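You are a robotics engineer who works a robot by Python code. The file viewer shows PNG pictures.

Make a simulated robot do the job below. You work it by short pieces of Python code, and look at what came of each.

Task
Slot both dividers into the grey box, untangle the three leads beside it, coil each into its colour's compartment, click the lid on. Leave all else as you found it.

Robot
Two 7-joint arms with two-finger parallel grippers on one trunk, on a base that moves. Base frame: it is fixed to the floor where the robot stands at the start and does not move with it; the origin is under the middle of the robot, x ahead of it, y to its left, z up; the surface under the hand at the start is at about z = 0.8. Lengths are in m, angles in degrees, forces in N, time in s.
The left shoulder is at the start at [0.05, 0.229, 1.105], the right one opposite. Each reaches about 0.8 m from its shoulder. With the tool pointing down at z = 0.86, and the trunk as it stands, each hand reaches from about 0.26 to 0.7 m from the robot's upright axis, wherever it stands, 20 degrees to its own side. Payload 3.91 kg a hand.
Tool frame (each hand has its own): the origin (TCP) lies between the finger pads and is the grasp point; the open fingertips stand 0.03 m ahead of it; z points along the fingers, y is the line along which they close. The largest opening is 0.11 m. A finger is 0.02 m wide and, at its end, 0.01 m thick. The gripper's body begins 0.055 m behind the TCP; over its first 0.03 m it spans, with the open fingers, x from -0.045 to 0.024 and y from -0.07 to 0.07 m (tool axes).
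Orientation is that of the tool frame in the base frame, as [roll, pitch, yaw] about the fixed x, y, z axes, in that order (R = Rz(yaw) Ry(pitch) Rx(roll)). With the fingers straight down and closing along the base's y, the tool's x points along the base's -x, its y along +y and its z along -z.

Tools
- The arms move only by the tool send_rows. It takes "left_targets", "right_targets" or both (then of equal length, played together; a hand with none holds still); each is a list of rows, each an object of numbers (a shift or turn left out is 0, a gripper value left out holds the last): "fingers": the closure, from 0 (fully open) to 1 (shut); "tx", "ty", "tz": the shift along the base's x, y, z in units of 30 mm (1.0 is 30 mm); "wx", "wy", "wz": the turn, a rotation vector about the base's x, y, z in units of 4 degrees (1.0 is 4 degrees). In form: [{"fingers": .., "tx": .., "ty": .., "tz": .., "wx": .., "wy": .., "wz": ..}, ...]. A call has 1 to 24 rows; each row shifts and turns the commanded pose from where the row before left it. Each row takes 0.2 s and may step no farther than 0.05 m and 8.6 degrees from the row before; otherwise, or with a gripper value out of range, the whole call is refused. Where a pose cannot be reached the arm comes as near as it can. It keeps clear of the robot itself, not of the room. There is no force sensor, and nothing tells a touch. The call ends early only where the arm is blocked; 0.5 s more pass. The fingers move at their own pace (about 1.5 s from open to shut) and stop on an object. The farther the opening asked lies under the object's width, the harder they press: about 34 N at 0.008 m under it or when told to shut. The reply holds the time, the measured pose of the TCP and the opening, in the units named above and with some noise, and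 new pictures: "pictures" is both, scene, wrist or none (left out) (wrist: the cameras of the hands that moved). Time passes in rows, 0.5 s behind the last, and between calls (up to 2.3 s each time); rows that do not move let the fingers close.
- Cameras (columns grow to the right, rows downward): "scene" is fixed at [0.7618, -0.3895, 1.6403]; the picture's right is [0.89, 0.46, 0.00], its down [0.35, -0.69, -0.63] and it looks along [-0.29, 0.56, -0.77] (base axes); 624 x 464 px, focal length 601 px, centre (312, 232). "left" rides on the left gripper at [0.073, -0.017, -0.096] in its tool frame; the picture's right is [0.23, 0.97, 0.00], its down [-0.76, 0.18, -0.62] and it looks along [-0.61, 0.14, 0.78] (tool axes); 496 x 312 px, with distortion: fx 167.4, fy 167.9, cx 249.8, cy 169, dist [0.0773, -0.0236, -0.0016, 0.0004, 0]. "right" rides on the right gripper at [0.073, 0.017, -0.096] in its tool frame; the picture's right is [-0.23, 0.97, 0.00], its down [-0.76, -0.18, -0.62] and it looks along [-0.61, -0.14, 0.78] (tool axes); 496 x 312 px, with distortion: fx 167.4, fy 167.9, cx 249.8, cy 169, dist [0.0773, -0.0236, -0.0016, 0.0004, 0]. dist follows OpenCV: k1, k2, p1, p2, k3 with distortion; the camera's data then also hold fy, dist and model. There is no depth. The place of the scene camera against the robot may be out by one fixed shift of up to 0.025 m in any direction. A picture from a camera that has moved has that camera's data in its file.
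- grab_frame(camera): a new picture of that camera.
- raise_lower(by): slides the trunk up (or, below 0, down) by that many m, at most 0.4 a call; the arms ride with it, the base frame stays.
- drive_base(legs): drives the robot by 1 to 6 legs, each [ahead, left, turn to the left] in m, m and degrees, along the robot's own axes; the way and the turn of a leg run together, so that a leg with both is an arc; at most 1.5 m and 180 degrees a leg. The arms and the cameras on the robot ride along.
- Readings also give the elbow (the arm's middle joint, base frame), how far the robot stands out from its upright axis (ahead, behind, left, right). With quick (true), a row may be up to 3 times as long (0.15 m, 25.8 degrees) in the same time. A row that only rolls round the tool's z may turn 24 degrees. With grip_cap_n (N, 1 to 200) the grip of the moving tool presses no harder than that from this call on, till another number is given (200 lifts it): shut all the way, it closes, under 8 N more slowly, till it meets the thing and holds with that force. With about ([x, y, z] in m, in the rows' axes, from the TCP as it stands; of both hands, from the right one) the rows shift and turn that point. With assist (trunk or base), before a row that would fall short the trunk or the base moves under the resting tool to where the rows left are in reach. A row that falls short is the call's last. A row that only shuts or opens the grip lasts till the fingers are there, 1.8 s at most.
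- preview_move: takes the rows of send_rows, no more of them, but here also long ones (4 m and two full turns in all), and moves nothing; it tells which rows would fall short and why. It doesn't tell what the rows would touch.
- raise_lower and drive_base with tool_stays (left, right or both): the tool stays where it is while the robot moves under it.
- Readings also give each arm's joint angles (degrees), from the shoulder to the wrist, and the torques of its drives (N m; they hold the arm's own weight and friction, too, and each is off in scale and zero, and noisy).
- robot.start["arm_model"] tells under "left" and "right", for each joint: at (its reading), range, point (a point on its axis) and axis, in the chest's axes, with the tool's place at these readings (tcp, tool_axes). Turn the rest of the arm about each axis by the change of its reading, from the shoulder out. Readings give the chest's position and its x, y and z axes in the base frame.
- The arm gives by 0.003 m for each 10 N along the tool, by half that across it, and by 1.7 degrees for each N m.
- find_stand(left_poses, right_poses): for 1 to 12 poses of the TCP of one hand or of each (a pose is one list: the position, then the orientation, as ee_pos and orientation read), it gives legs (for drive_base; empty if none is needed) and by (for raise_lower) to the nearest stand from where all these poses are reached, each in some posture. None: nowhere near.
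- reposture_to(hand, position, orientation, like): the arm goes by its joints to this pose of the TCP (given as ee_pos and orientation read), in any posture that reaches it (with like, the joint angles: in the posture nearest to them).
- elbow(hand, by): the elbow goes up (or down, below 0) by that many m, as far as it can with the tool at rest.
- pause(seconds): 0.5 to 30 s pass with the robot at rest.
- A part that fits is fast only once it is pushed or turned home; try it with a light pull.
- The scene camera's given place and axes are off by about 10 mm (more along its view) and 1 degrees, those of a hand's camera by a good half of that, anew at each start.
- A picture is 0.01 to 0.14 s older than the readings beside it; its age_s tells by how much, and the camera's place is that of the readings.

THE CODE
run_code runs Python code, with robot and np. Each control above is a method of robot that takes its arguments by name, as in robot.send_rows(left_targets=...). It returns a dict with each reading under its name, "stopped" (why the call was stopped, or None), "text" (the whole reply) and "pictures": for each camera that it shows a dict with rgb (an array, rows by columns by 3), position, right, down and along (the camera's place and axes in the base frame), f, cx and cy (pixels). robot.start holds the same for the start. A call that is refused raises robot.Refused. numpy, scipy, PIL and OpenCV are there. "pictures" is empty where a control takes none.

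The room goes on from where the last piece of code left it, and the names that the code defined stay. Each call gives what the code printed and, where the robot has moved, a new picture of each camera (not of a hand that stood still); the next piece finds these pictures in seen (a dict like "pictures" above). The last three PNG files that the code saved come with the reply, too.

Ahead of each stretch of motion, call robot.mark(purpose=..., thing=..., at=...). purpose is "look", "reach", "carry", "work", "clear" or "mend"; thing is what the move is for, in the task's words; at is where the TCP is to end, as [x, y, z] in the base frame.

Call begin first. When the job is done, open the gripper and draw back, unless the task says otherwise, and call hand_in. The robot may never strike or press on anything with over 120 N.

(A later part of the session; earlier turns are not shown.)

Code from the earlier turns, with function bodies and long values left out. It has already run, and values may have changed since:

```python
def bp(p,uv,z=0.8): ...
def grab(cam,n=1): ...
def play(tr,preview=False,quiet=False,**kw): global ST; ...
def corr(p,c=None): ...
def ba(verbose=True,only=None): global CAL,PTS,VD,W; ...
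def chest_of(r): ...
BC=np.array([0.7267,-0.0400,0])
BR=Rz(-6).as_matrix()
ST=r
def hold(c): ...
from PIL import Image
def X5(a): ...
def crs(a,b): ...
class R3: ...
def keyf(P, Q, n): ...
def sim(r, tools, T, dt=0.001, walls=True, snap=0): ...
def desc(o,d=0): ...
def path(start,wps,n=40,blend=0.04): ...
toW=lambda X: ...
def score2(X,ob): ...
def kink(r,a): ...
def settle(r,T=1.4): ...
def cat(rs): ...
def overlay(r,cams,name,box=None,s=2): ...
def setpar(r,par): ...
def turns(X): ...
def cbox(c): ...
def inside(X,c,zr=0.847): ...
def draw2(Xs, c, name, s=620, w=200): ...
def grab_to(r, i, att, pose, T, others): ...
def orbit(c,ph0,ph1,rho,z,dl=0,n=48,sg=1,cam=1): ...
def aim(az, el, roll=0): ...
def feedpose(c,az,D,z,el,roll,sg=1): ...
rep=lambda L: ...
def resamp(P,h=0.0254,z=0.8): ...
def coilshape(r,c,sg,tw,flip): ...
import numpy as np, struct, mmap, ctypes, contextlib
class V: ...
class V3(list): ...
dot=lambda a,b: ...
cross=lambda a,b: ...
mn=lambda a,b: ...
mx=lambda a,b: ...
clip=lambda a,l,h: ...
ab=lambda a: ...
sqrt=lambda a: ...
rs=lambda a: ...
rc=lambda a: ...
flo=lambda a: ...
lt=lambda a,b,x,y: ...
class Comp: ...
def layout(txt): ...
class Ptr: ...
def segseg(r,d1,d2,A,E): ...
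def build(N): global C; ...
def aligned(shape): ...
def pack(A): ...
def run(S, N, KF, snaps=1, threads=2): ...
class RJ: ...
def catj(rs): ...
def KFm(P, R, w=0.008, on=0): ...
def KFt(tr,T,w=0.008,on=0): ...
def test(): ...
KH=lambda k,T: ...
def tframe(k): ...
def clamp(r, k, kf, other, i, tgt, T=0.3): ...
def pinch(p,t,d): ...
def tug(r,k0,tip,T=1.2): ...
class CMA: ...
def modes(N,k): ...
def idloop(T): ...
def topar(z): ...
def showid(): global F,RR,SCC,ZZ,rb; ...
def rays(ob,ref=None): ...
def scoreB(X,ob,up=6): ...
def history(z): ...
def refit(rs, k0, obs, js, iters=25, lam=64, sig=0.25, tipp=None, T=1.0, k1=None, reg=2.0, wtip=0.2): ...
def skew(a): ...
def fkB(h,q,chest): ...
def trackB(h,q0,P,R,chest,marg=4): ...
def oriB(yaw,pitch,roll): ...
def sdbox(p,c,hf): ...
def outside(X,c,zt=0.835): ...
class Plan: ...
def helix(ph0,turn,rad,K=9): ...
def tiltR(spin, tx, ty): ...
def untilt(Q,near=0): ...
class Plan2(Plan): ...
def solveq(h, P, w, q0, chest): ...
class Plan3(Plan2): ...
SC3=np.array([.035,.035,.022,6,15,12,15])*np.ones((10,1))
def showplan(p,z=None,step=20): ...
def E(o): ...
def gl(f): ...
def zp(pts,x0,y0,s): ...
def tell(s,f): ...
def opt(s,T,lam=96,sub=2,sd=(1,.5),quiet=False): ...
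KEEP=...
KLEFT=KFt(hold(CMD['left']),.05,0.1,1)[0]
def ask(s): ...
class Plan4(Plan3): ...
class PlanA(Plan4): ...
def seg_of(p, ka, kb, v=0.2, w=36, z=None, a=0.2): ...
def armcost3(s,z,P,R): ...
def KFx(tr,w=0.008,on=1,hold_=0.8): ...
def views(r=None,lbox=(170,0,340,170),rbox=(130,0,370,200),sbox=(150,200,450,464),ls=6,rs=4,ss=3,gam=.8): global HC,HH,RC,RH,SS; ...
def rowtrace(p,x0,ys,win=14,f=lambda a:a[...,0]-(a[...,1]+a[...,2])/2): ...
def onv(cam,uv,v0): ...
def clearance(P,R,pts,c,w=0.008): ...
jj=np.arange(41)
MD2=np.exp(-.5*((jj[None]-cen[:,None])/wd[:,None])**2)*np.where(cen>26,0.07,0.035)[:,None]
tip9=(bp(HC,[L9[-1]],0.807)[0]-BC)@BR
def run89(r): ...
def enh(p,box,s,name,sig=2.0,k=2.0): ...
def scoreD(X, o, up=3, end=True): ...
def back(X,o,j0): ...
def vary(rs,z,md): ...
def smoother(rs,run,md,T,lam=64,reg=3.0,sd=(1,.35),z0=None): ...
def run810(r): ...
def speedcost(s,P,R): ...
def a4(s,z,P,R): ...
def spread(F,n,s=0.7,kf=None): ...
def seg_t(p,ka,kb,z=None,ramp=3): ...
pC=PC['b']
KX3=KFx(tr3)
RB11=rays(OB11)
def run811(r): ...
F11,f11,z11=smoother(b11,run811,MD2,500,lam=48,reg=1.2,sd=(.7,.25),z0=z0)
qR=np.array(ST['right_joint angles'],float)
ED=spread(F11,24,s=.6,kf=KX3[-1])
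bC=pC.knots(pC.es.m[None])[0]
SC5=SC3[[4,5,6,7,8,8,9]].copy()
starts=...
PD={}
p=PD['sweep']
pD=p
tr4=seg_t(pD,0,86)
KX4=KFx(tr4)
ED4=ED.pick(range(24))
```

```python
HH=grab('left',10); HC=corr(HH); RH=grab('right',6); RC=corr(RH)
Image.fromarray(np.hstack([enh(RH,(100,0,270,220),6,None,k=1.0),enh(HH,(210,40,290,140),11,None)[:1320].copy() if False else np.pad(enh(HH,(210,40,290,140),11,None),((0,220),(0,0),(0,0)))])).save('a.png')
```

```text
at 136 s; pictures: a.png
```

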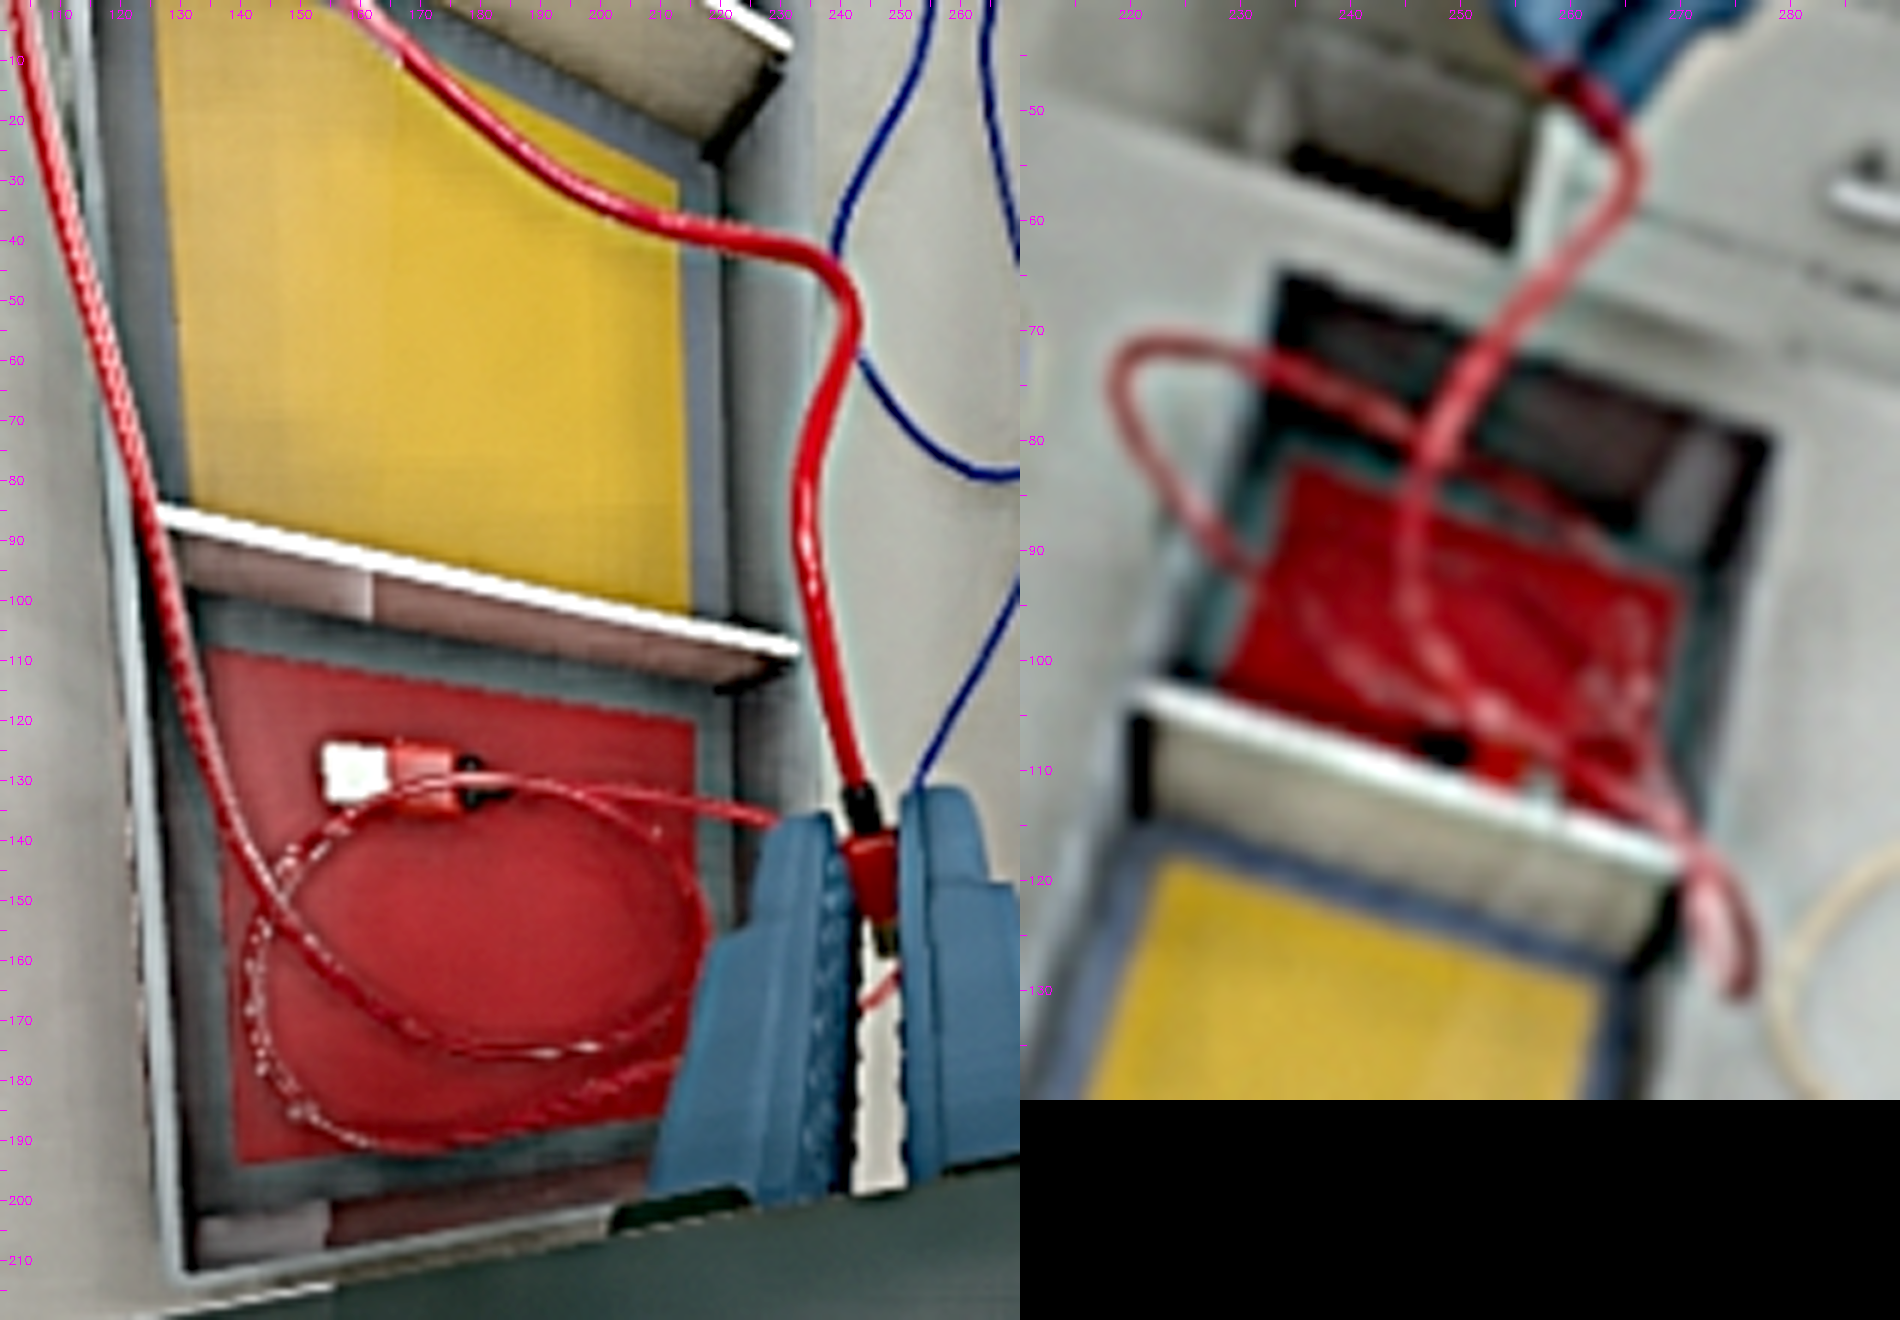

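```python
R12=[(241,122),(235,100),(234.5,78),(240,60),(241,49),(233,41),(213,37.5),(193,29.5),(175,16),(158,0),(102.5,0),(109,30),(118,60),(127,92),(134,122),(142,145),(154,161),(170,171.5),(190,175.3),(206,172),(215,163),(216.5,152),(210,139),(198,132.5),(180,129.5),(163,133),(150,143),(143,158),(143.5,175),(150,186),(165,191),(182,189),(200,182),(212,177.5),(246,165),(228,136),(210,133),(192,131),(182,130.5),(154,129)]
L12=[(265,52),(266,57),(260,64),(252,72),(247,82),(245.5,93),(249,102),(258,108),(268,115),(274,122),(276,128),(274,130),(270,117),(266,106),(262,89),(252,83.5),(240,77),(230,72.7),(222,71.3),(218.8,74.5),(220.5,80),(225,87),(230,92),(248.5,108),(257.5,112.5)]
S12=zp([(655,755),(660,690),(675,655),(720,635),(778,617),(740,590),(700,555),(660,505),(635,482),(618,495),(595,560),(570,640),(548,700)],150,200,3)
OB12=[(RC,R12),(HC,L12),(W['S'],S12)]; RB12=[o[:2]+(d,) for o,d in zip(rays(OB12),(0.27,0.5,0.7))]
tip12=(bp(RC,[R12[-1]],0.806)[0]-BC)@BR; print(tip12-tip9); KX4r=KFx(tr4,on=0,hold_=.5)
sc12=lambda r:[scoreD(r.X,RB12[0]),scoreD(r.X,RB12[1]),scoreD(r.X,RB12[2],end=False),1000*np.linalg.norm(r.X[:,-1]-tip12,axis=1)]
print(np.array(sc12(ED4)).round())
def run1112(r):
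    r.run(KH(KX4r[0],.4)); sc=[scoreD(r.X,RB11[0]),scoreD(r.X,RB11[1],end=False)]; r.run(KX4r); return np.array(sc+sc12(r)).T,np.array([.6,.6,2.5,1.5,1.5,.4])
b12=F11.pick(range(8)); par=b12.par.copy(); par[:,4]=[1.2,1.0,1.3,1.1,1.3,1.0,1.4,1.2]; b12.setpar(par); b12.g('mus')[:]=[1,.6,.5,1,.8,1,.6,.4]; b12.n('off')[:,-3:]=0.6; b12.n('rf')[:,b12.N-1]*=2
F12,f12,z12=smoother(b12,run1112,MD2,300,lam=48,reg=1.2,sd=(1,.3)); draw2(F12.X[None],'red','c.png'); overlay(F12.pick(np.argsort(f12)[:4]),[(RC,RH)],'a.png',s=4)
```

```text
[-0.0031  0.0018 -0.001 ]
[[ 19.  22.  23.  24.  25.  19.  20.  26.  19.  23.  21.  22.  35.  18.  20.  23.  21.  22.  22.  25.  22.  20.  23.  23.]
 [ 21.  17.  21.  26.  19.  18.  18.  22.  20.  19.  21.  18.  16.  17.  18.  22.  21.  17.  21.  27.  18.  21.  22.  23.]
 [ 17.  25.  21.  23.  20.  24.  20.  23.  18.  25.  20.  20.  22.  23.  19.  18.  18.  23.  19.  22.  21.  24.  20.  22.]
 [ 44.  15.  41.  96.  47.  37.   5.  22.  45.  27.  37.  11.  44.  30.  20.  45.  29.  14.  37. 105.   8.  39.  57.  36.]]
iterations 204
10.9 [10.  8. 11.  9.  9.  0.] [1.507 0.041 0.475 0.966 0.926 0.12  0.   ] damp 4.9 plugmu 0.64 roll -0.6
9.7 [10. 10. 10.  7.  7.  3.] [1.357 0.052 0.441 0.786 0.714 0.    0.   ] damp 4.3 plugmu 0.03 roll 0.9
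11.3 [10. 10. 11. 11.  9.  4.] [1.399 0.048 0.34  0.895 1.111 0.08  0.   ] damp 2.4 plugmu 0.37 roll 0.2
10.5 [10.  8.  9. 10.  8.  4.] [1.817 0.024 0.39  0.972 0.664 0.12  0.   ] damp 2.9 plugmu 0.30 roll -0.5
11.1 [10. 10. 10. 10.  9.  7.] [1.578 0.038 0.472 1.032 1.093 0.12  0.   ] damp 3.5 plugmu 0.49 roll 0.3
9.4 [11.  9.  9.  7.  7.  6.] [1.335 0.035 0.631 0.982 0.761 0.    0.   ] damp 3.2 plugmu 0.43 roll -1.3
11.5 [10. 11. 10. 10.  9.  2.] [1.065 0.038 0.329 0.941 0.809 0.08  0.   ] damp 3.3 plugmu 0.53 roll 0.0
11.4 [11. 11. 10. 10.  8.  4.] [1.365 0.041 0.3   1.035 0.936 0.08  0.   ] damp 3.1 plugmu 0.68 roll 0.7
at 136 s; pictures: c.png, a.png
```

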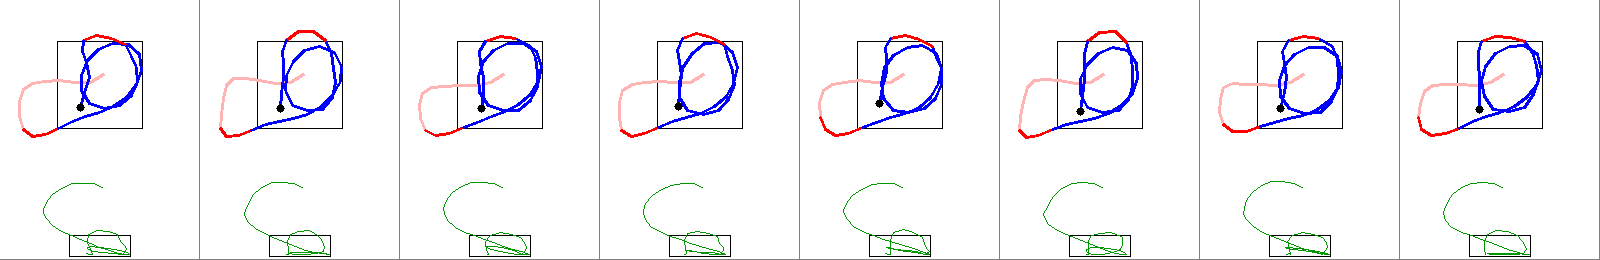

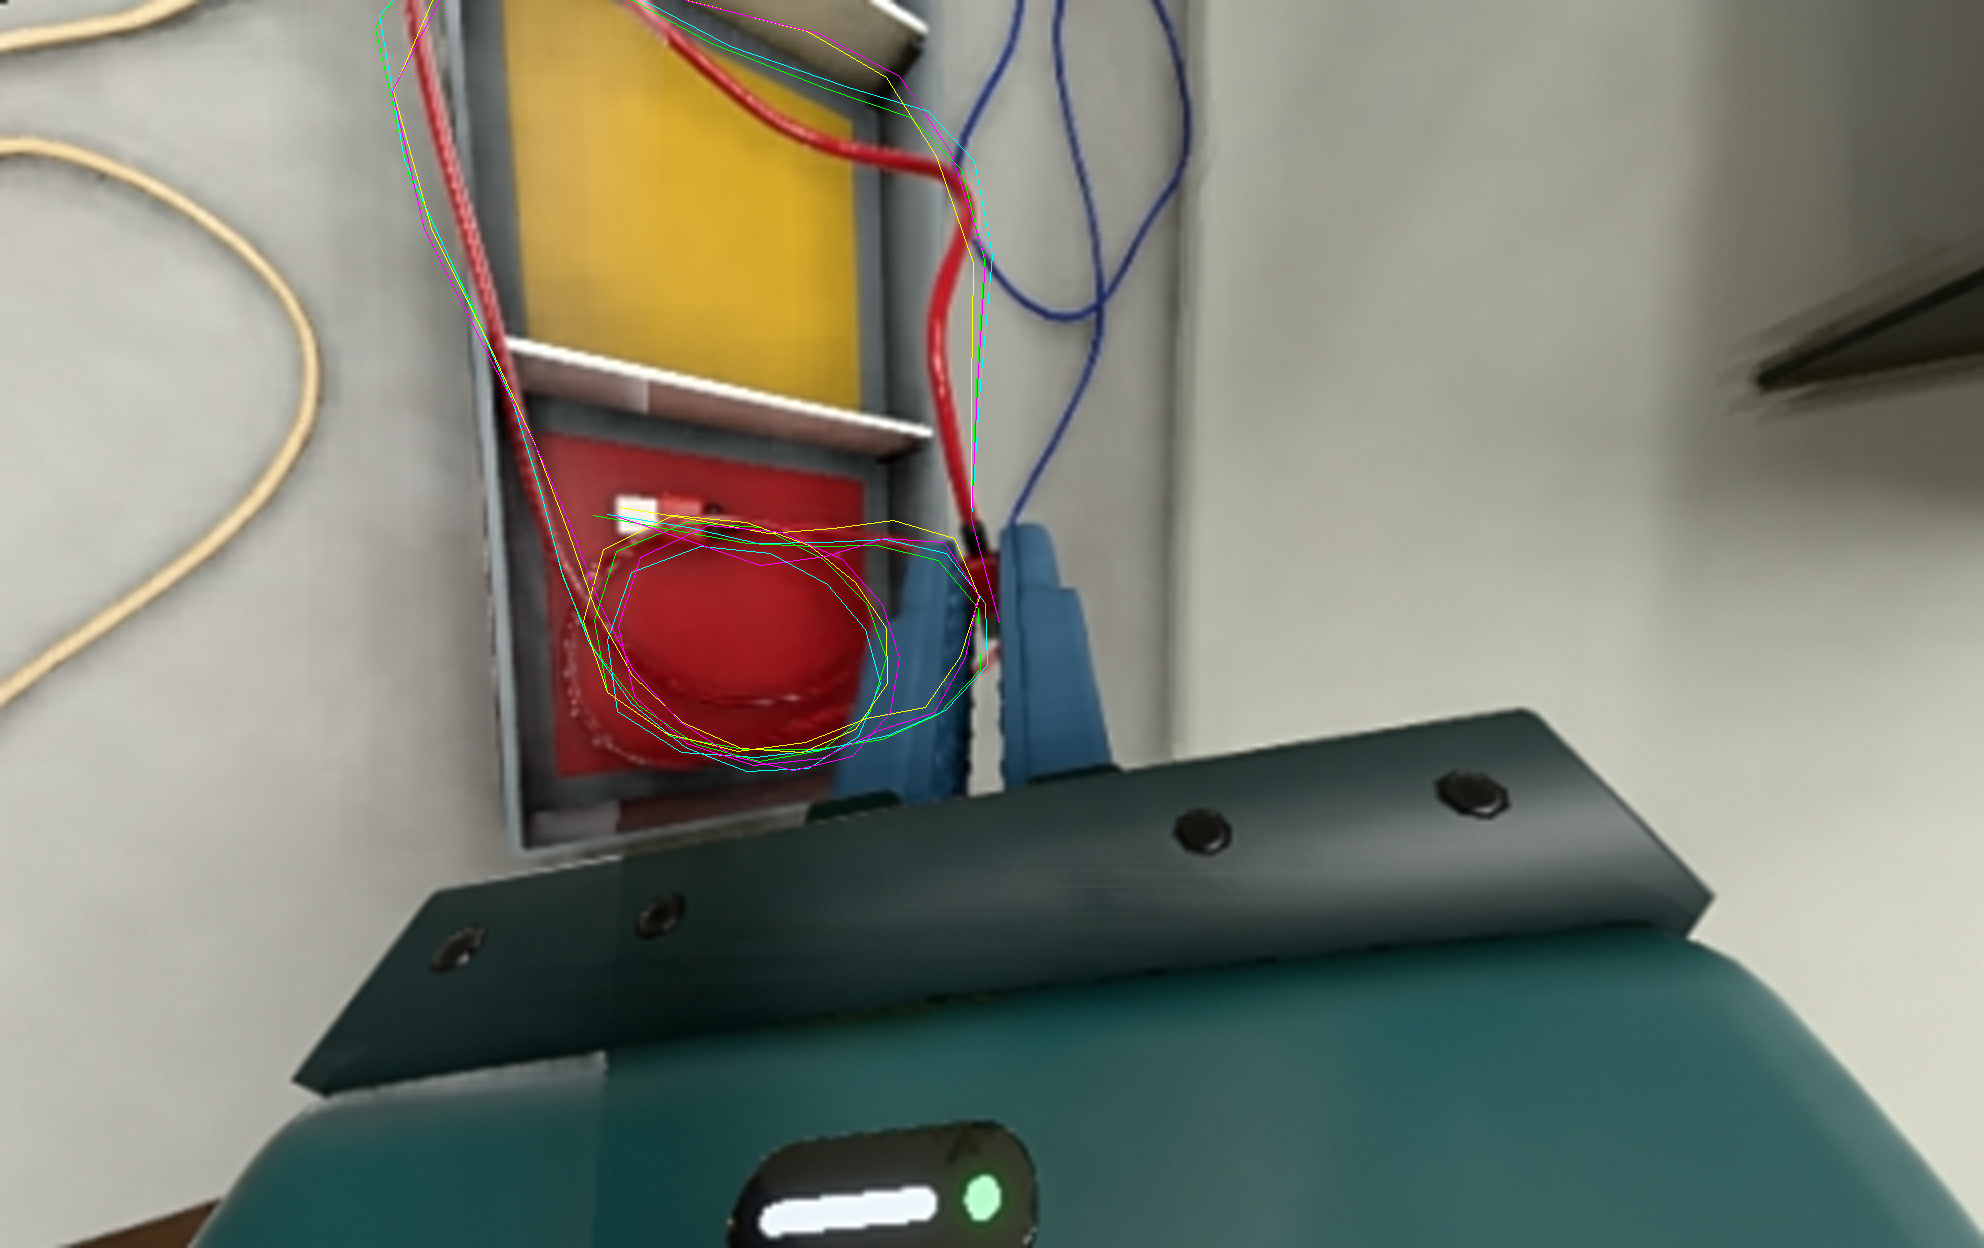

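```python
_vary=vary
def vary(rs,z,md):
    h=rs.g('h').copy(); _vary(rs,z,md); rs.g('h')[:]=h*np.exp(0.012*z[:,-1]); return rs
def run12(r):
    r.run(KH(KX4r[-1],1.0)); return np.array(sc12(r)).T,np.array([3,1.5,1.5,.4])
cen=np.arange(0.5,41,2.0); MD3=np.exp(-.5*((jj[None]-cen[:,None])/1.2)**2)*0.07
def run1112(r):
    r.run(KH(KX4r[0],.4)); sc=[scoreD(r.X,RB11[0]),scoreD(r.X,RB11[1],end=False)]; r.run(KX4r); return np.array(sc+sc12(r)).T,np.array([.5,.5,3,1.5,1.5,.4])
z0=z12.copy(); z0[:,-1]=1.5; z0[:,8+2*13+12]=0
F12,f12,z12b=smoother(b12,run1112,MD2,200,lam=48,reg=0.8,sd=(.7,.3),z0=z0); print(F12.g('h')*42)
F13,f13,z13=smoother(F12,run12,MD3,120,lam=48,reg=1.5,sd=(.8,.3)); print(F13.g('h')*42)
draw2(F13.X[None],'red','c.png'); q=dict(RH); overlay(F13.pick(np.argsort(f13)[:4]),[(RC,RH)],'a.png',s=3)
```

```text
iterations 120
10.7 [10.  9. 10.  9.  9.  1.] [1.353 0.037 0.446 1.042 1.007 0.12  0.   ] damp 2.7 plugmu 0.78 roll 1.8
9.1 [9. 9. 9. 7. 6. 3.] [1.414 0.043 0.481 0.717 0.658 0.    0.   ] damp 2.3 plugmu 0.07 roll 0.2
10.7 [12. 11.  9. 10.  7.  4.] [1.276 0.042 0.325 0.745 0.824 0.08  0.   ] damp 2.6 plugmu 0.44 roll 0.5
10.1 [10.  9.  8. 10.  8.  2.] [1.562 0.019 0.404 0.956 0.706 0.12  0.   ] damp 3.6 plugmu 0.03 roll -0.9
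10.0 [10. 10.  8. 10.  8.  5.] [1.49  0.019 0.558 0.982 1.014 0.12  0.   ] damp 3.5 plugmu 0.71 roll 0.4
8.9 [11.  9.  8.  7.  7.  3.] [1.45  0.053 0.585 0.942 0.797 0.    0.   ] damp 2.7 plugmu 0.07 roll -0.9
10.6 [11. 11. 10.  9.  7.  2.] [1.163 0.042 0.318 0.963 0.903 0.08  0.   ] damp 3.2 plugmu 0.45 roll -0.1
10.7 [11. 12. 10.  9.  8.  6.] [1.31  0.037 0.296 0.97  0.823 0.08  0.   ] damp 2.5 plugmu 0.57 roll -0.7
[1.0713 1.0627 1.0702 1.0728 1.0794 1.0465 1.0752 1.0868]
iterations 317
8.2 [8. 9. 7. 0.] [1.313 0.042 0.505 0.932 1.042 0.12  0.   ] damp 3.2 plugmu 0.67 roll -0.3
6.2 [5. 7. 5. 2.] [1.507 0.047 0.584 0.657 0.507 0.    0.   ] damp 2.2 plugmu 0.06 roll 0.8
7.5 [8. 7. 6. 2.] [1.38  0.047 0.314 0.633 0.664 0.08  0.   ] damp 2.6 plugmu 0.31 roll -0.1
7.0 [5. 8. 7. 2.] [1.552 0.019 0.425 1.441 0.672 0.12  0.   ] damp 3.6 plugmu 0.10 roll -0.4
7.7 [6. 9. 7. 5.] [1.445 0.02  0.48  0.895 0.635 0.12  0.   ] damp 4.3 plugmu 0.75 roll 0.4
6.0 [5. 6. 6. 2.] [1.532 0.055 0.506 0.903 0.659 0.    0.   ] damp 2.7 plugmu 0.00 roll 0.1
7.3 [8. 7. 6. 2.] [1.061 0.04  0.358 0.77  0.839 0.08  0.   ] damp 3.6 plugmu 0.23 roll -0.2
7.6 [6. 8. 7. 6.] [1.316 0.038 0.306 0.837 0.724 0.08  0.   ] damp 2.4 plugmu 0.37 roll 1.2
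[1.0819 1.0602 1.0828 1.0765 1.0743 1.0545 1.0963 1.0885]
at 136 s; pictures: c.png, a.png
```

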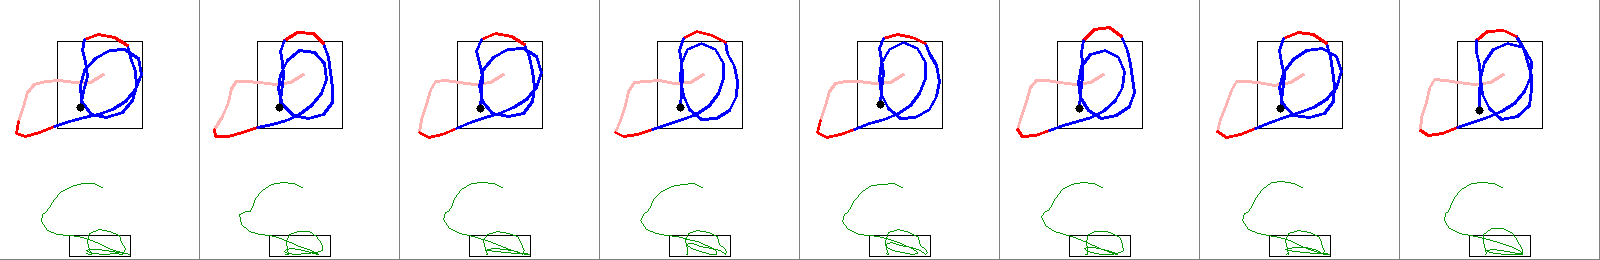

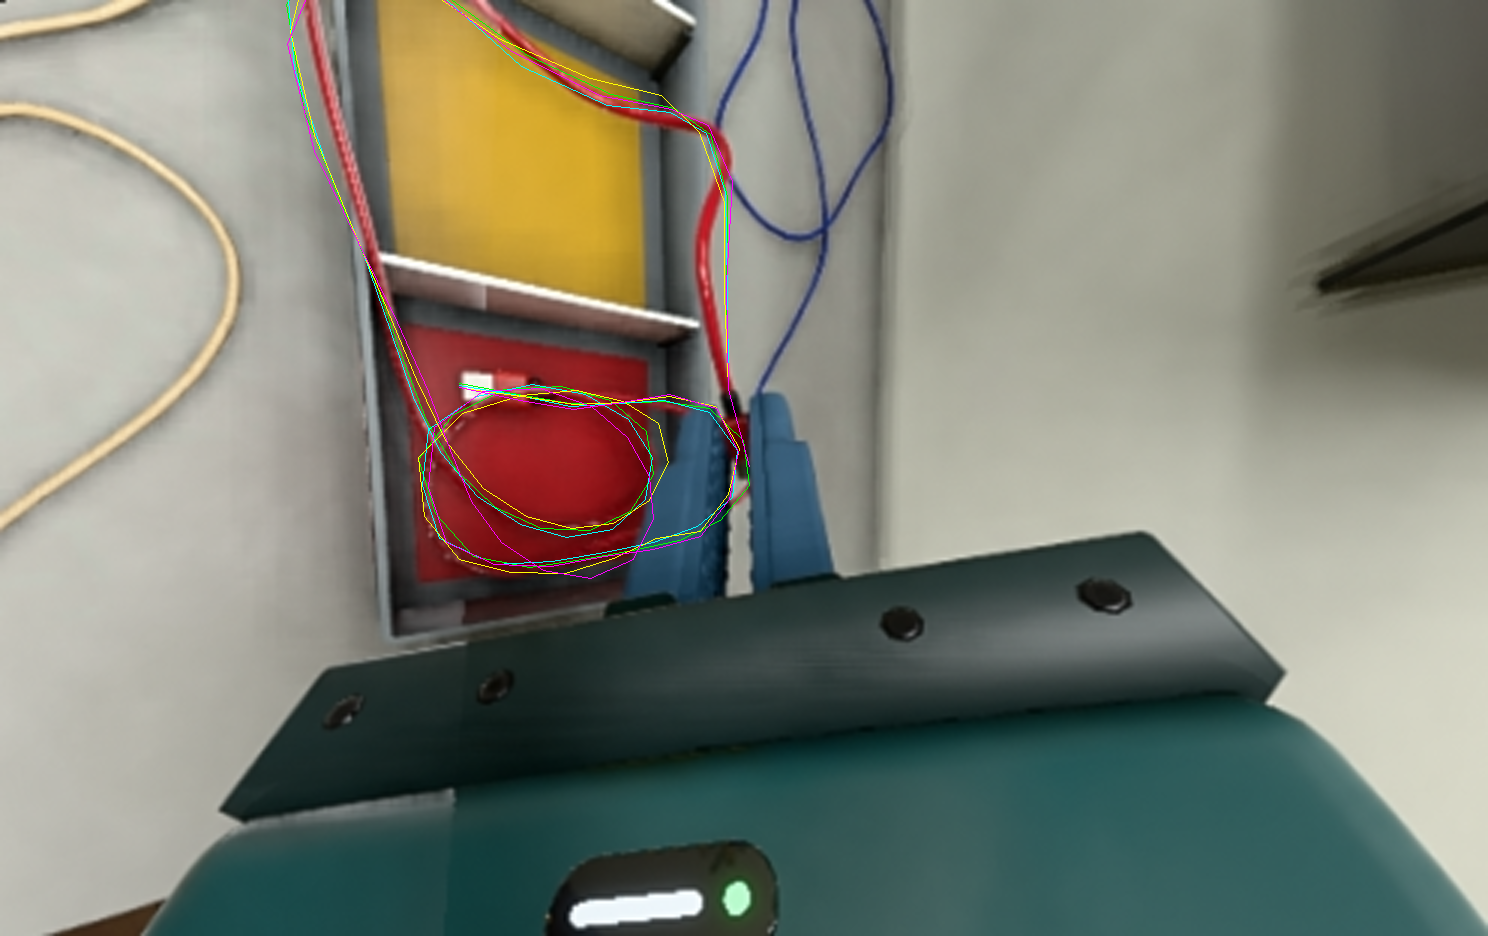

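```python
CHS=chest_of(ST); qR=np.array(ST['right_joint angles'],float); EE=spread(catj([F13,F12.pick([1,3,4,5])]),24,s=.5,kf=KX4[-1]); print(scoreD(EE.X,RB12[0]).round())
SC6=np.array([[.035,.035,.02,6,12,10,10],[.03,.035,.015,6,12,10,10],[.02,.025,.008,6,12,8,8],[.015,.02,.006,6,10,8,8],[.012,.015,.008,6,10,8,8],[.01,.01,.004,6,10,8,8]])
starts={'sweep':np.array([[0.08,-0.03,0.95,-120,70,-28,145],[0.125,-0.03,0.895,-124,90,-45,150],[0.095,-0.012,0.884,-126,102,-55,154],[0.035,-0.015,0.884,-128,112,-60,157],[0.0,-0.03,0.865,-130,122,-62,160],[-0.025,-0.03,0.843,-130,128,-62,160]]),
 'round':np.array([[0.08,-0.08,0.95,-120,70,-28,145],[0.04,-0.16,0.92,-126,95,-45,150],[-0.06,-0.12,0.9,-128,115,-55,156],[-0.06,-0.03,0.89,-128,130,-60,160],[-0.03,0.0,0.87,-128,138,-62,162],[-0.02,0.0,0.843,-128,140,-62,162]]),
 'down':np.array([[0.01,-0.01,0.955,-116,68,-28,142],[0.025,-0.02,0.928,-120,80,-47,147],[0.016,-0.006,0.90,-126,90,-62,154],[-0.0,-0.012,0.88,-128,100,-68,158],[-0.018,-0.02,0.865,-130,110,-70,159],[-0.03,-0.03,0.845,-130,115,-70,159]])}
PE_={}
for nm,b in starts.items():
    p=Plan4(EE,'red','right',qR,b,6.4,SC6); p.sched=[(7,0)]; p.keep=KEEP; p.other=None; p.wi=1.0; p.wt=0.3; p.wtab=.1; print(nm); p.opt(70,sd=(.9,.7)); p.opt(90,sd=(.7,.45),sub=3); PE_[nm]=p
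```

```text
[ 8.  5.  8.  6.  6.  5.  8.  8.  9.  8.  9.  8.  9.  5.  8.  6.  6.  5.  8.  8. 11.  8.  8.  8.]
sweep
it 45 med 2.40 | mean: 2.00 arm 0.25 [11  2  3 11  5  4  3  4  3  8  8  0 12  3  4  5] [2.4 2.3 2.4 2.1 2.3 2.4 1.6 2.4 2.3 2.2]
it 84 med 1.99 | mean: 1.70 arm 0.29 [11  4  4  5  5  4  4  3  2  4  4  3  8  7  5  0] [2.3 2.4 1.9 2.2 2.3 2.3 1.4 2.4 2.4 2.3]
round
it 39 med 1.87 | mean: 1.10 arm 0.35 [6 0 0 2 4 0 2 2 0 1 3 3 1 0 2 2] [2.1 2.1 2.  2.3 1.3 2.1 2.  2.  2.  2.3]
it 69 med 1.28 | mean: 1.05 arm 0.33 [2 0 0 2 2 2 5 7 0 1 2 0 8 1 0 1] [2.4 2.1 1.9 2.3 1.2 2.1 2.1 2.1 1.9 1.3]
down
it 39 med 2.40 | mean: 1.98 arm 0.28 [13  3  0  3  3 10  3 11  5  2  7  0  7  3  7  4] [2.1 2.3 2.4 2.3 2.3 1.9 2.3 1.7 2.3 2.3]
it 79 med 1.89 | mean: 1.58 arm 0.25 [5 1 3 2 3 4 9 4 6 3 6 2 9 1 3 4] [1.7 1.7 1.7 1.3 1.3 1.8 1.4 1.6 1.5 1.5]
at 136 s; pictures: none, as the robot has not moved
```

```python
p=PE_['round']; p.opt(200,sd=(.6,.35),sub=4); print(p.vw); showplan(p,step=16); draw2(p.S[[1,3,5,6,7,8],0][:,:10],'red','a.png',w=190)
play({'right':seg_t(p,0,p.n)},preview=True);
```

```text
it 138 med 1.15 | mean: 0.79 arm 0.36 [0 0 4 3 1 0 3 3 0 0 0 2 0 0 3 3] [1.8 2.  1.7 1.7 2.1 2.1 2.  1.8 2.  1.4]
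(np.float64(0.22981197280068796), np.float64(32.145572079822024))
0 [-0.004 -0.011  0.981] [-71.  32.  36.] [  86.   46. -117.   99.   58.  -15.  142.]
16 [ 0.095 -0.023  0.928] [-80.  35.  19.] [  81.   29. -117.   72.   64.  -21.  141.]
32 [ 0.132 -0.054  0.904] [-93.  30.  -1.] [  80.   16. -119.   51.   74.  -37.  140.]
48 [ 0.014 -0.12   0.893] [-95.   9.  -9.] [  87.   27. -126.   73.   84.  -54.  142.]
64 [-0.124 -0.132  0.893] [-91.  -9. -10.] [  93.   35. -135.   95.   92.  -60.  143.]
80 [-0.043 -0.094  0.912] [-93.   0. -11.] [  96.   23. -136.   83.   95.  -57.  145.]
96 [-0.006  0.009  0.903] [-88.   6. -16.] [  90.    5. -132.   68.   93.  -62.  147.]
112 [-0.027  0.016  0.867] [-87.   6. -20.] [  82.    3. -128.   65.   85.  -67.  149.]
128 [-0.031 -0.033  0.847] [-88.   5. -22.] [  79.   10. -127.   67.   79.  -68.  149.]
clear 0.003 at 56 lim [0. 0. 0. 0. 0. 0. 0.]
32 rows: every row is in reach
at 136 s; pictures: scene, a.png
```

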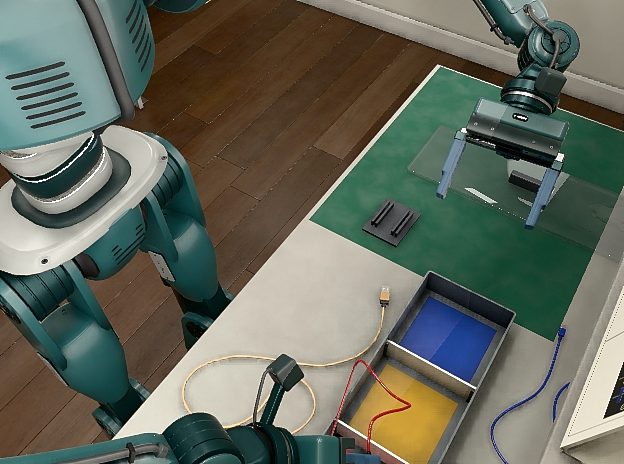

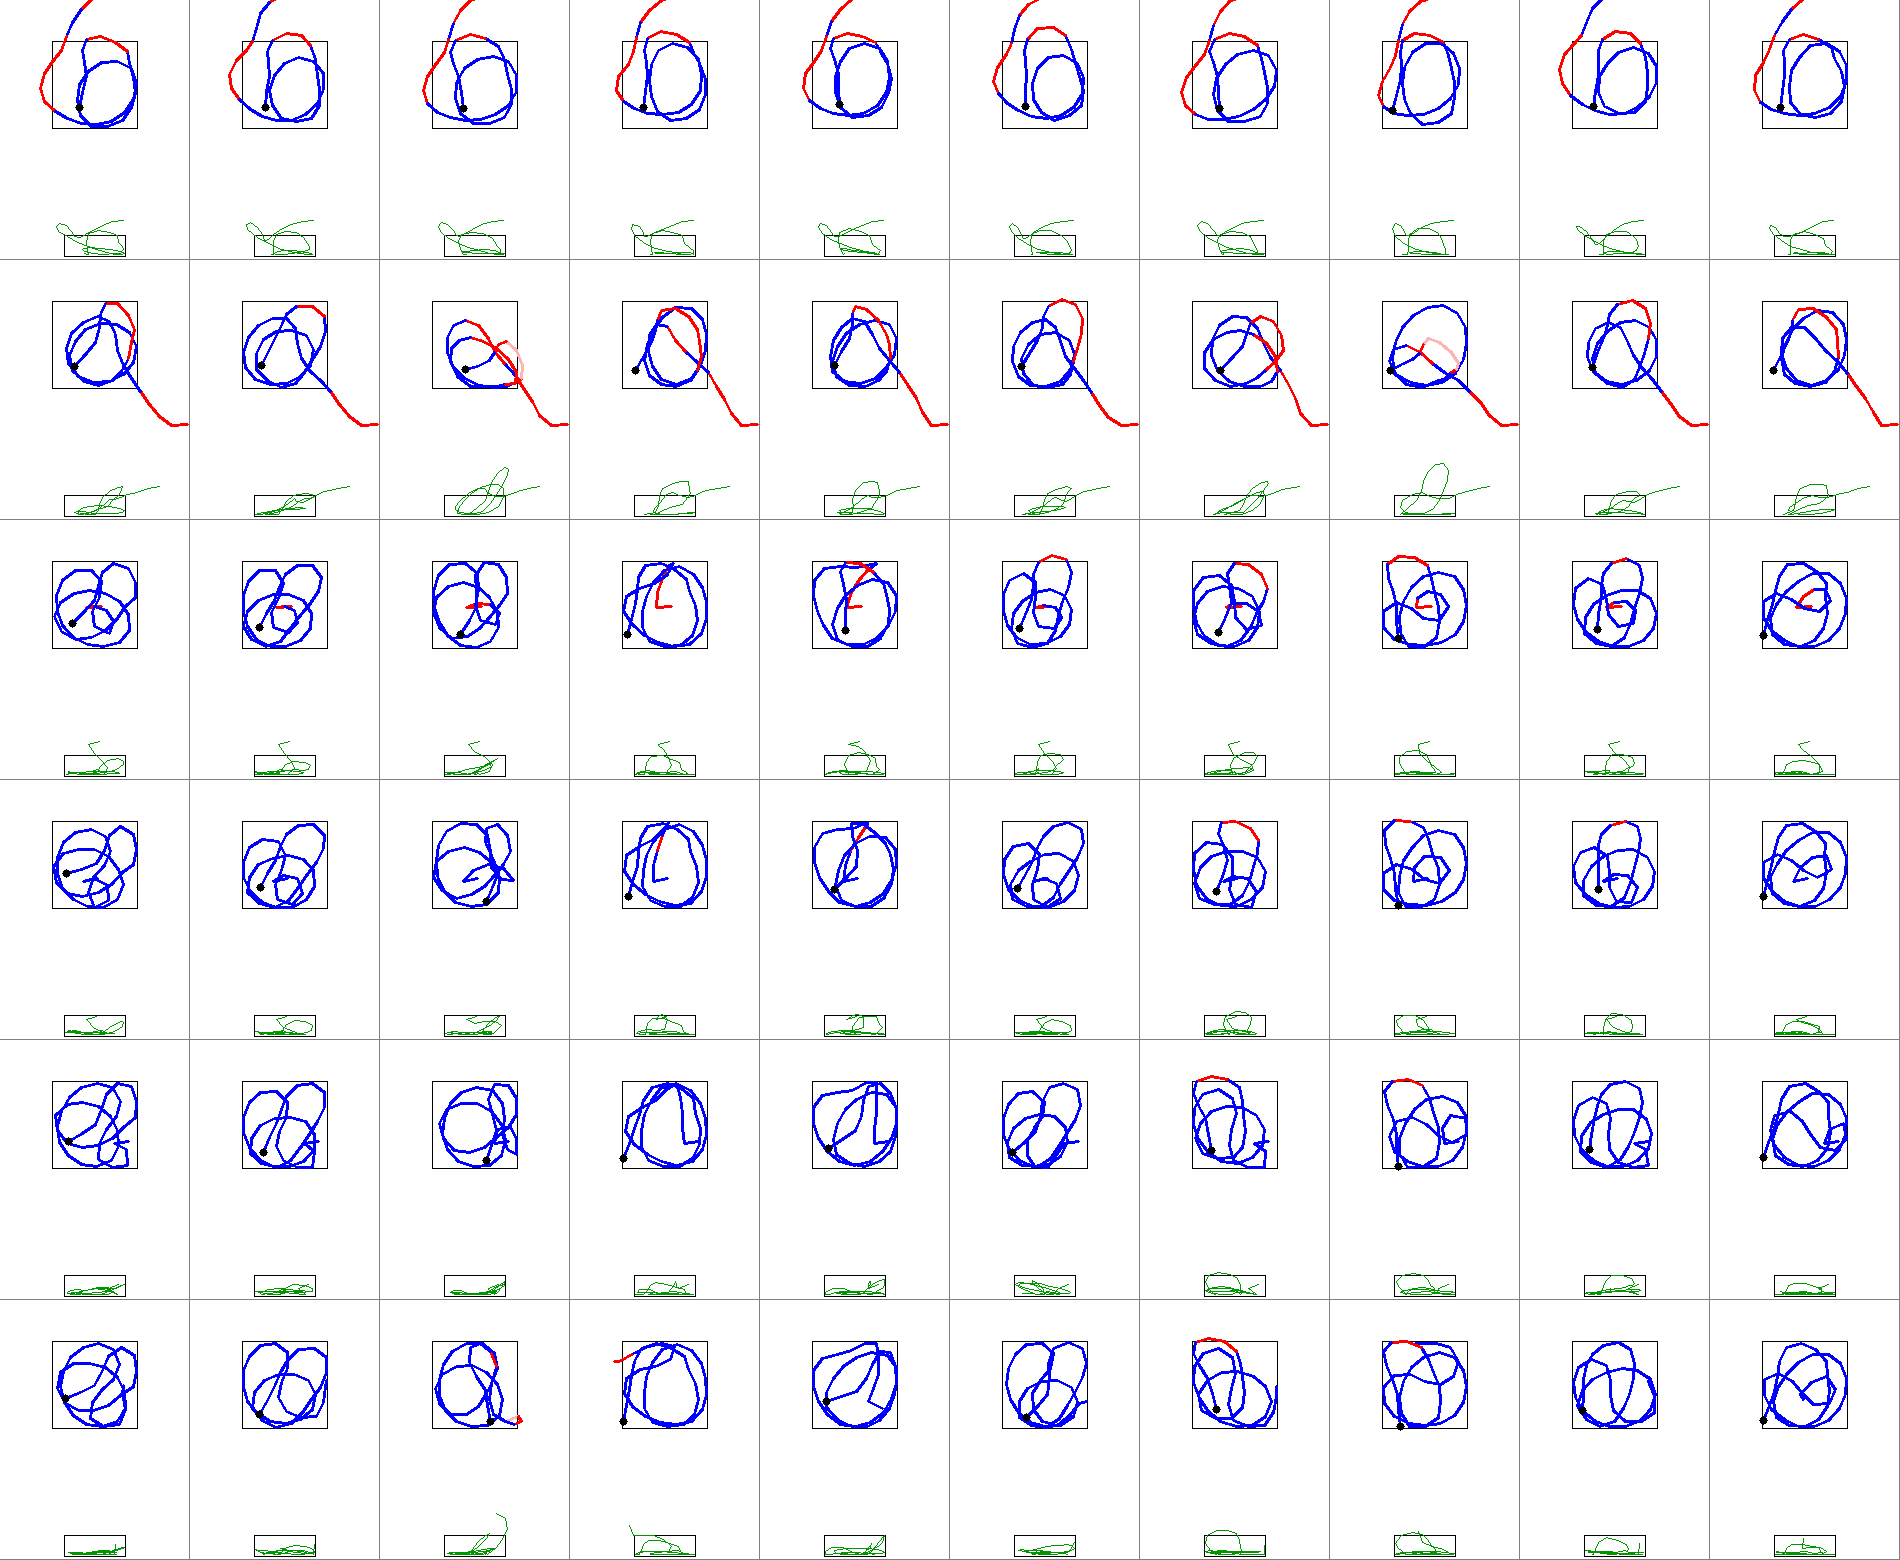

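```python
class Plan5(Plan4):
    wn=0.25; tmin=2.2; wtt=0.5
    def leadcost(s,S,r):
        f=Plan4.leadcost(s,S,r); X=S[-1]; t=np.diff(X,axis=-2); t/=np.linalg.norm(t,axis=-1,keepdims=True); a=np.arccos(np.clip((t[...,1:,:]*t[...,:-1,:]).sum(-1),-1,1))
        return f+np.nan_to_num(s.wn*np.minimum(4,(np.maximum(0,a-0.55)**2).sum(-1))+s.wtt*np.clip(s.tmin-s.sgn*turns(X),0,1),nan=2)
SC7=np.array([[.03,.03,.015,6,12,10,10],[.015,.02,.006,6,12,8,8],[.012,.015,.004,6,10,8,8],[.015,.02,.006,6,12,8,8],[.03,.03,.01,6,12,8,8],[.03,.03,.01,6,12,8,8],[.012,.015,.008,6,10,8,8],[.01,.01,.004,6,10,8,8]])
starts={'sweepround':np.array([[0.07,-0.02,0.945,-120,68,-26,144],[0.118,-0.015,0.897,-124,85,-40,148],[0.085,-0.005,0.884,-126,95,-52,152],[0.025,-0.03,0.884,-128,108,-60,156],[-0.04,-0.11,0.895,-132,120,-60,160],[-0.09,-0.06,0.9,-134,132,-60,162],[-0.035,-0.01,0.88,-134,135,-62,162],[-0.025,0.0,0.843,-134,135,-62,162]]),
 'highround':np.array([[0.07,-0.02,0.96,-120,68,-26,144],[0.09,-0.09,0.94,-124,85,-40,148],[0.03,-0.15,0.92,-126,100,-50,152],[-0.07,-0.14,0.91,-130,115,-56,156],[-0.13,-0.05,0.9,-132,130,-58,160],[-0.08,0.02,0.895,-134,140,-60,162],[-0.025,0.015,0.88,-134,140,-62,162],[-0.015,0.015,0.843,-134,140,-62,162]])}
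for nm,b in starts.items():
    p=Plan5(EE,'red','right',qR,b,8,SC7 if nm[0]=='s' else np.vstack([[SC7[0]]*6,SC7[6:]])); p.sched=[(7,0)]; p.keep=KEEP; p.other=None; p.wi=0.8; p.wt=0.; p.wtab=.1; print(nm); p.opt(110,sd=(.9,.7)); p.opt(150,sd=(.7,.45),sub=3); PE_[nm]=p
    showplan(p,step=16); draw2(p.S[[2,4,7,8],0][:,:10],'red',nm+'.png',w=190)
```

```text
sweepround
it 56 med 1.87 | mean: 1.34 arm 0.37 [6 1 3 0 3 3 7 2 0 0 0 0 6 9 0 2] [2.2 2.1 2.1 2.3 2.4 2.  2.2 1.9 2.1 1.8]
it 112 med 1.27 | mean: 1.06 arm 0.33 [7 0 6 0 0 0 0 3 0 0 0 0 3 0 3 1] [2.2 2.2 2.2 2.3 2.2 2.1 2.2 1.8 2.2 2.3]
0 [-0.004 -0.011  0.981] [-71.  32.  36.] [  86.   46. -117.   99.   58.  -15.  142.]
16 [ 0.035 -0.019  0.971] [-82.  32.  28.] [  84.   41. -113.   90.   66.  -23.  143.]
32 [ 0.097 -0.016  0.927] [-94.  27.  12.] [  83.   23. -117.   66.   80.  -33.  142.]
48 [ 0.119 -0.021  0.91 ] [-97.  23.  -6.] [  84.    7. -129.   46.   90.  -44.  141.]
64 [ 0.048 -0.093  0.89 ] [-100.    6.  -17.] [  85.   13. -131.   55.   93.  -60.  141.]
80 [-0.008 -0.141  0.9  ] [-111.   -4.  -11.] [  88.   27. -128.   68.   98.  -64.  146.]
96 [-0.078 -0.138  0.9  ] [-106.   -9.   -7.] [  89.   36. -126.   84.   95.  -65.  147.]
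112 [-0.121 -0.12   0.922] [-101.  -10.    1.] [  92.   44. -125.   97.   96.  -61.  144.]
128 [-0.061 -0.09   0.93 ] [-113.   -9.   -1.] [  93.   31. -127.   82.  106.  -63.  151.]
144 [-0.02  -0.045  0.892] [-125.  -11.   -3.] [  87.   14. -131.   60.  117.  -64.  156.]
160 [-0.03  -0.032  0.848] [-127.  -14.   -3.] [  81.    9. -135.   51.  122.  -63.  154.]
clear 0.003 at 146 lim [0. 0. 0. 0. 0. 0. 0.]
highround
it 55 med 2.09 | mean: 1.27 arm 0.38 [3 0 4 1 2 2 7 3 0 1 4 0 3 0 4 0] [2.2 2.2 2.2 2.3 2.5 2.4 2.1 2.4 2.4 2.3]
it 113 med 1.38 | mean: 1.13 arm 0.38 [3 0 5 0 3 0 6 3 2 2 2 0 1 0 0 2] [2.4 2.5 2.5 2.3 2.4 2.5 2.5 2.5 2.4 2.3]
0 [-0.004 -0.011  0.981] [-71.  32.  36.] [  86.   46. -117.   99.   58.  -15.  142.]
16 [ 0.062 -0.006  0.946] [-88.  34.  29.] [  82.   34. -116.   81.   66.  -16.  150.]
32 [ 0.122 -0.039  0.911] [-109.   33.   13.] [  78.   23. -114.   59.   75.  -27.  155.]
48 [ 0.104 -0.125  0.91 ] [-118.   21.   -0.] [  80.   27. -114.   56.   84.  -45.  150.]
64 [ 0.026 -0.144  0.925] [-119.    4.    4.] [  86.   35. -117.   68.  100.  -56.  143.]
80 [-0.086 -0.129  0.918] [-116.   -9.   10.] [  89.   44. -123.   88.  107.  -58.  145.]
96 [-0.107 -0.12   0.904] [-128.  -15.   13.] [  87.   43. -124.   85.  115.  -59.  152.]
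112 [ 0.001 -0.119  0.932] [-137.   -8.   18.] [  90.   32. -128.   62.  133.  -59.  143.]
128 [ 0.016 -0.05   0.927] [-146.  -10.   23.] [  88.   21. -132.   52.  147.  -60.  148.]
144 [-0.024 -0.018  0.87 ] [-149.  -21.   14.] [  80.   10. -135.   43.  144.  -68.  157.]
160 [-0.028 -0.028  0.846] [-147.  -23.    3.] [  75.    3. -136.   31.  137.  -75.  158.]
clear 0.004 at 160 lim [0. 0. 0. 0. 0. 0. 0.]
at 136 s; pictures: sweepround.png, highround.png
```

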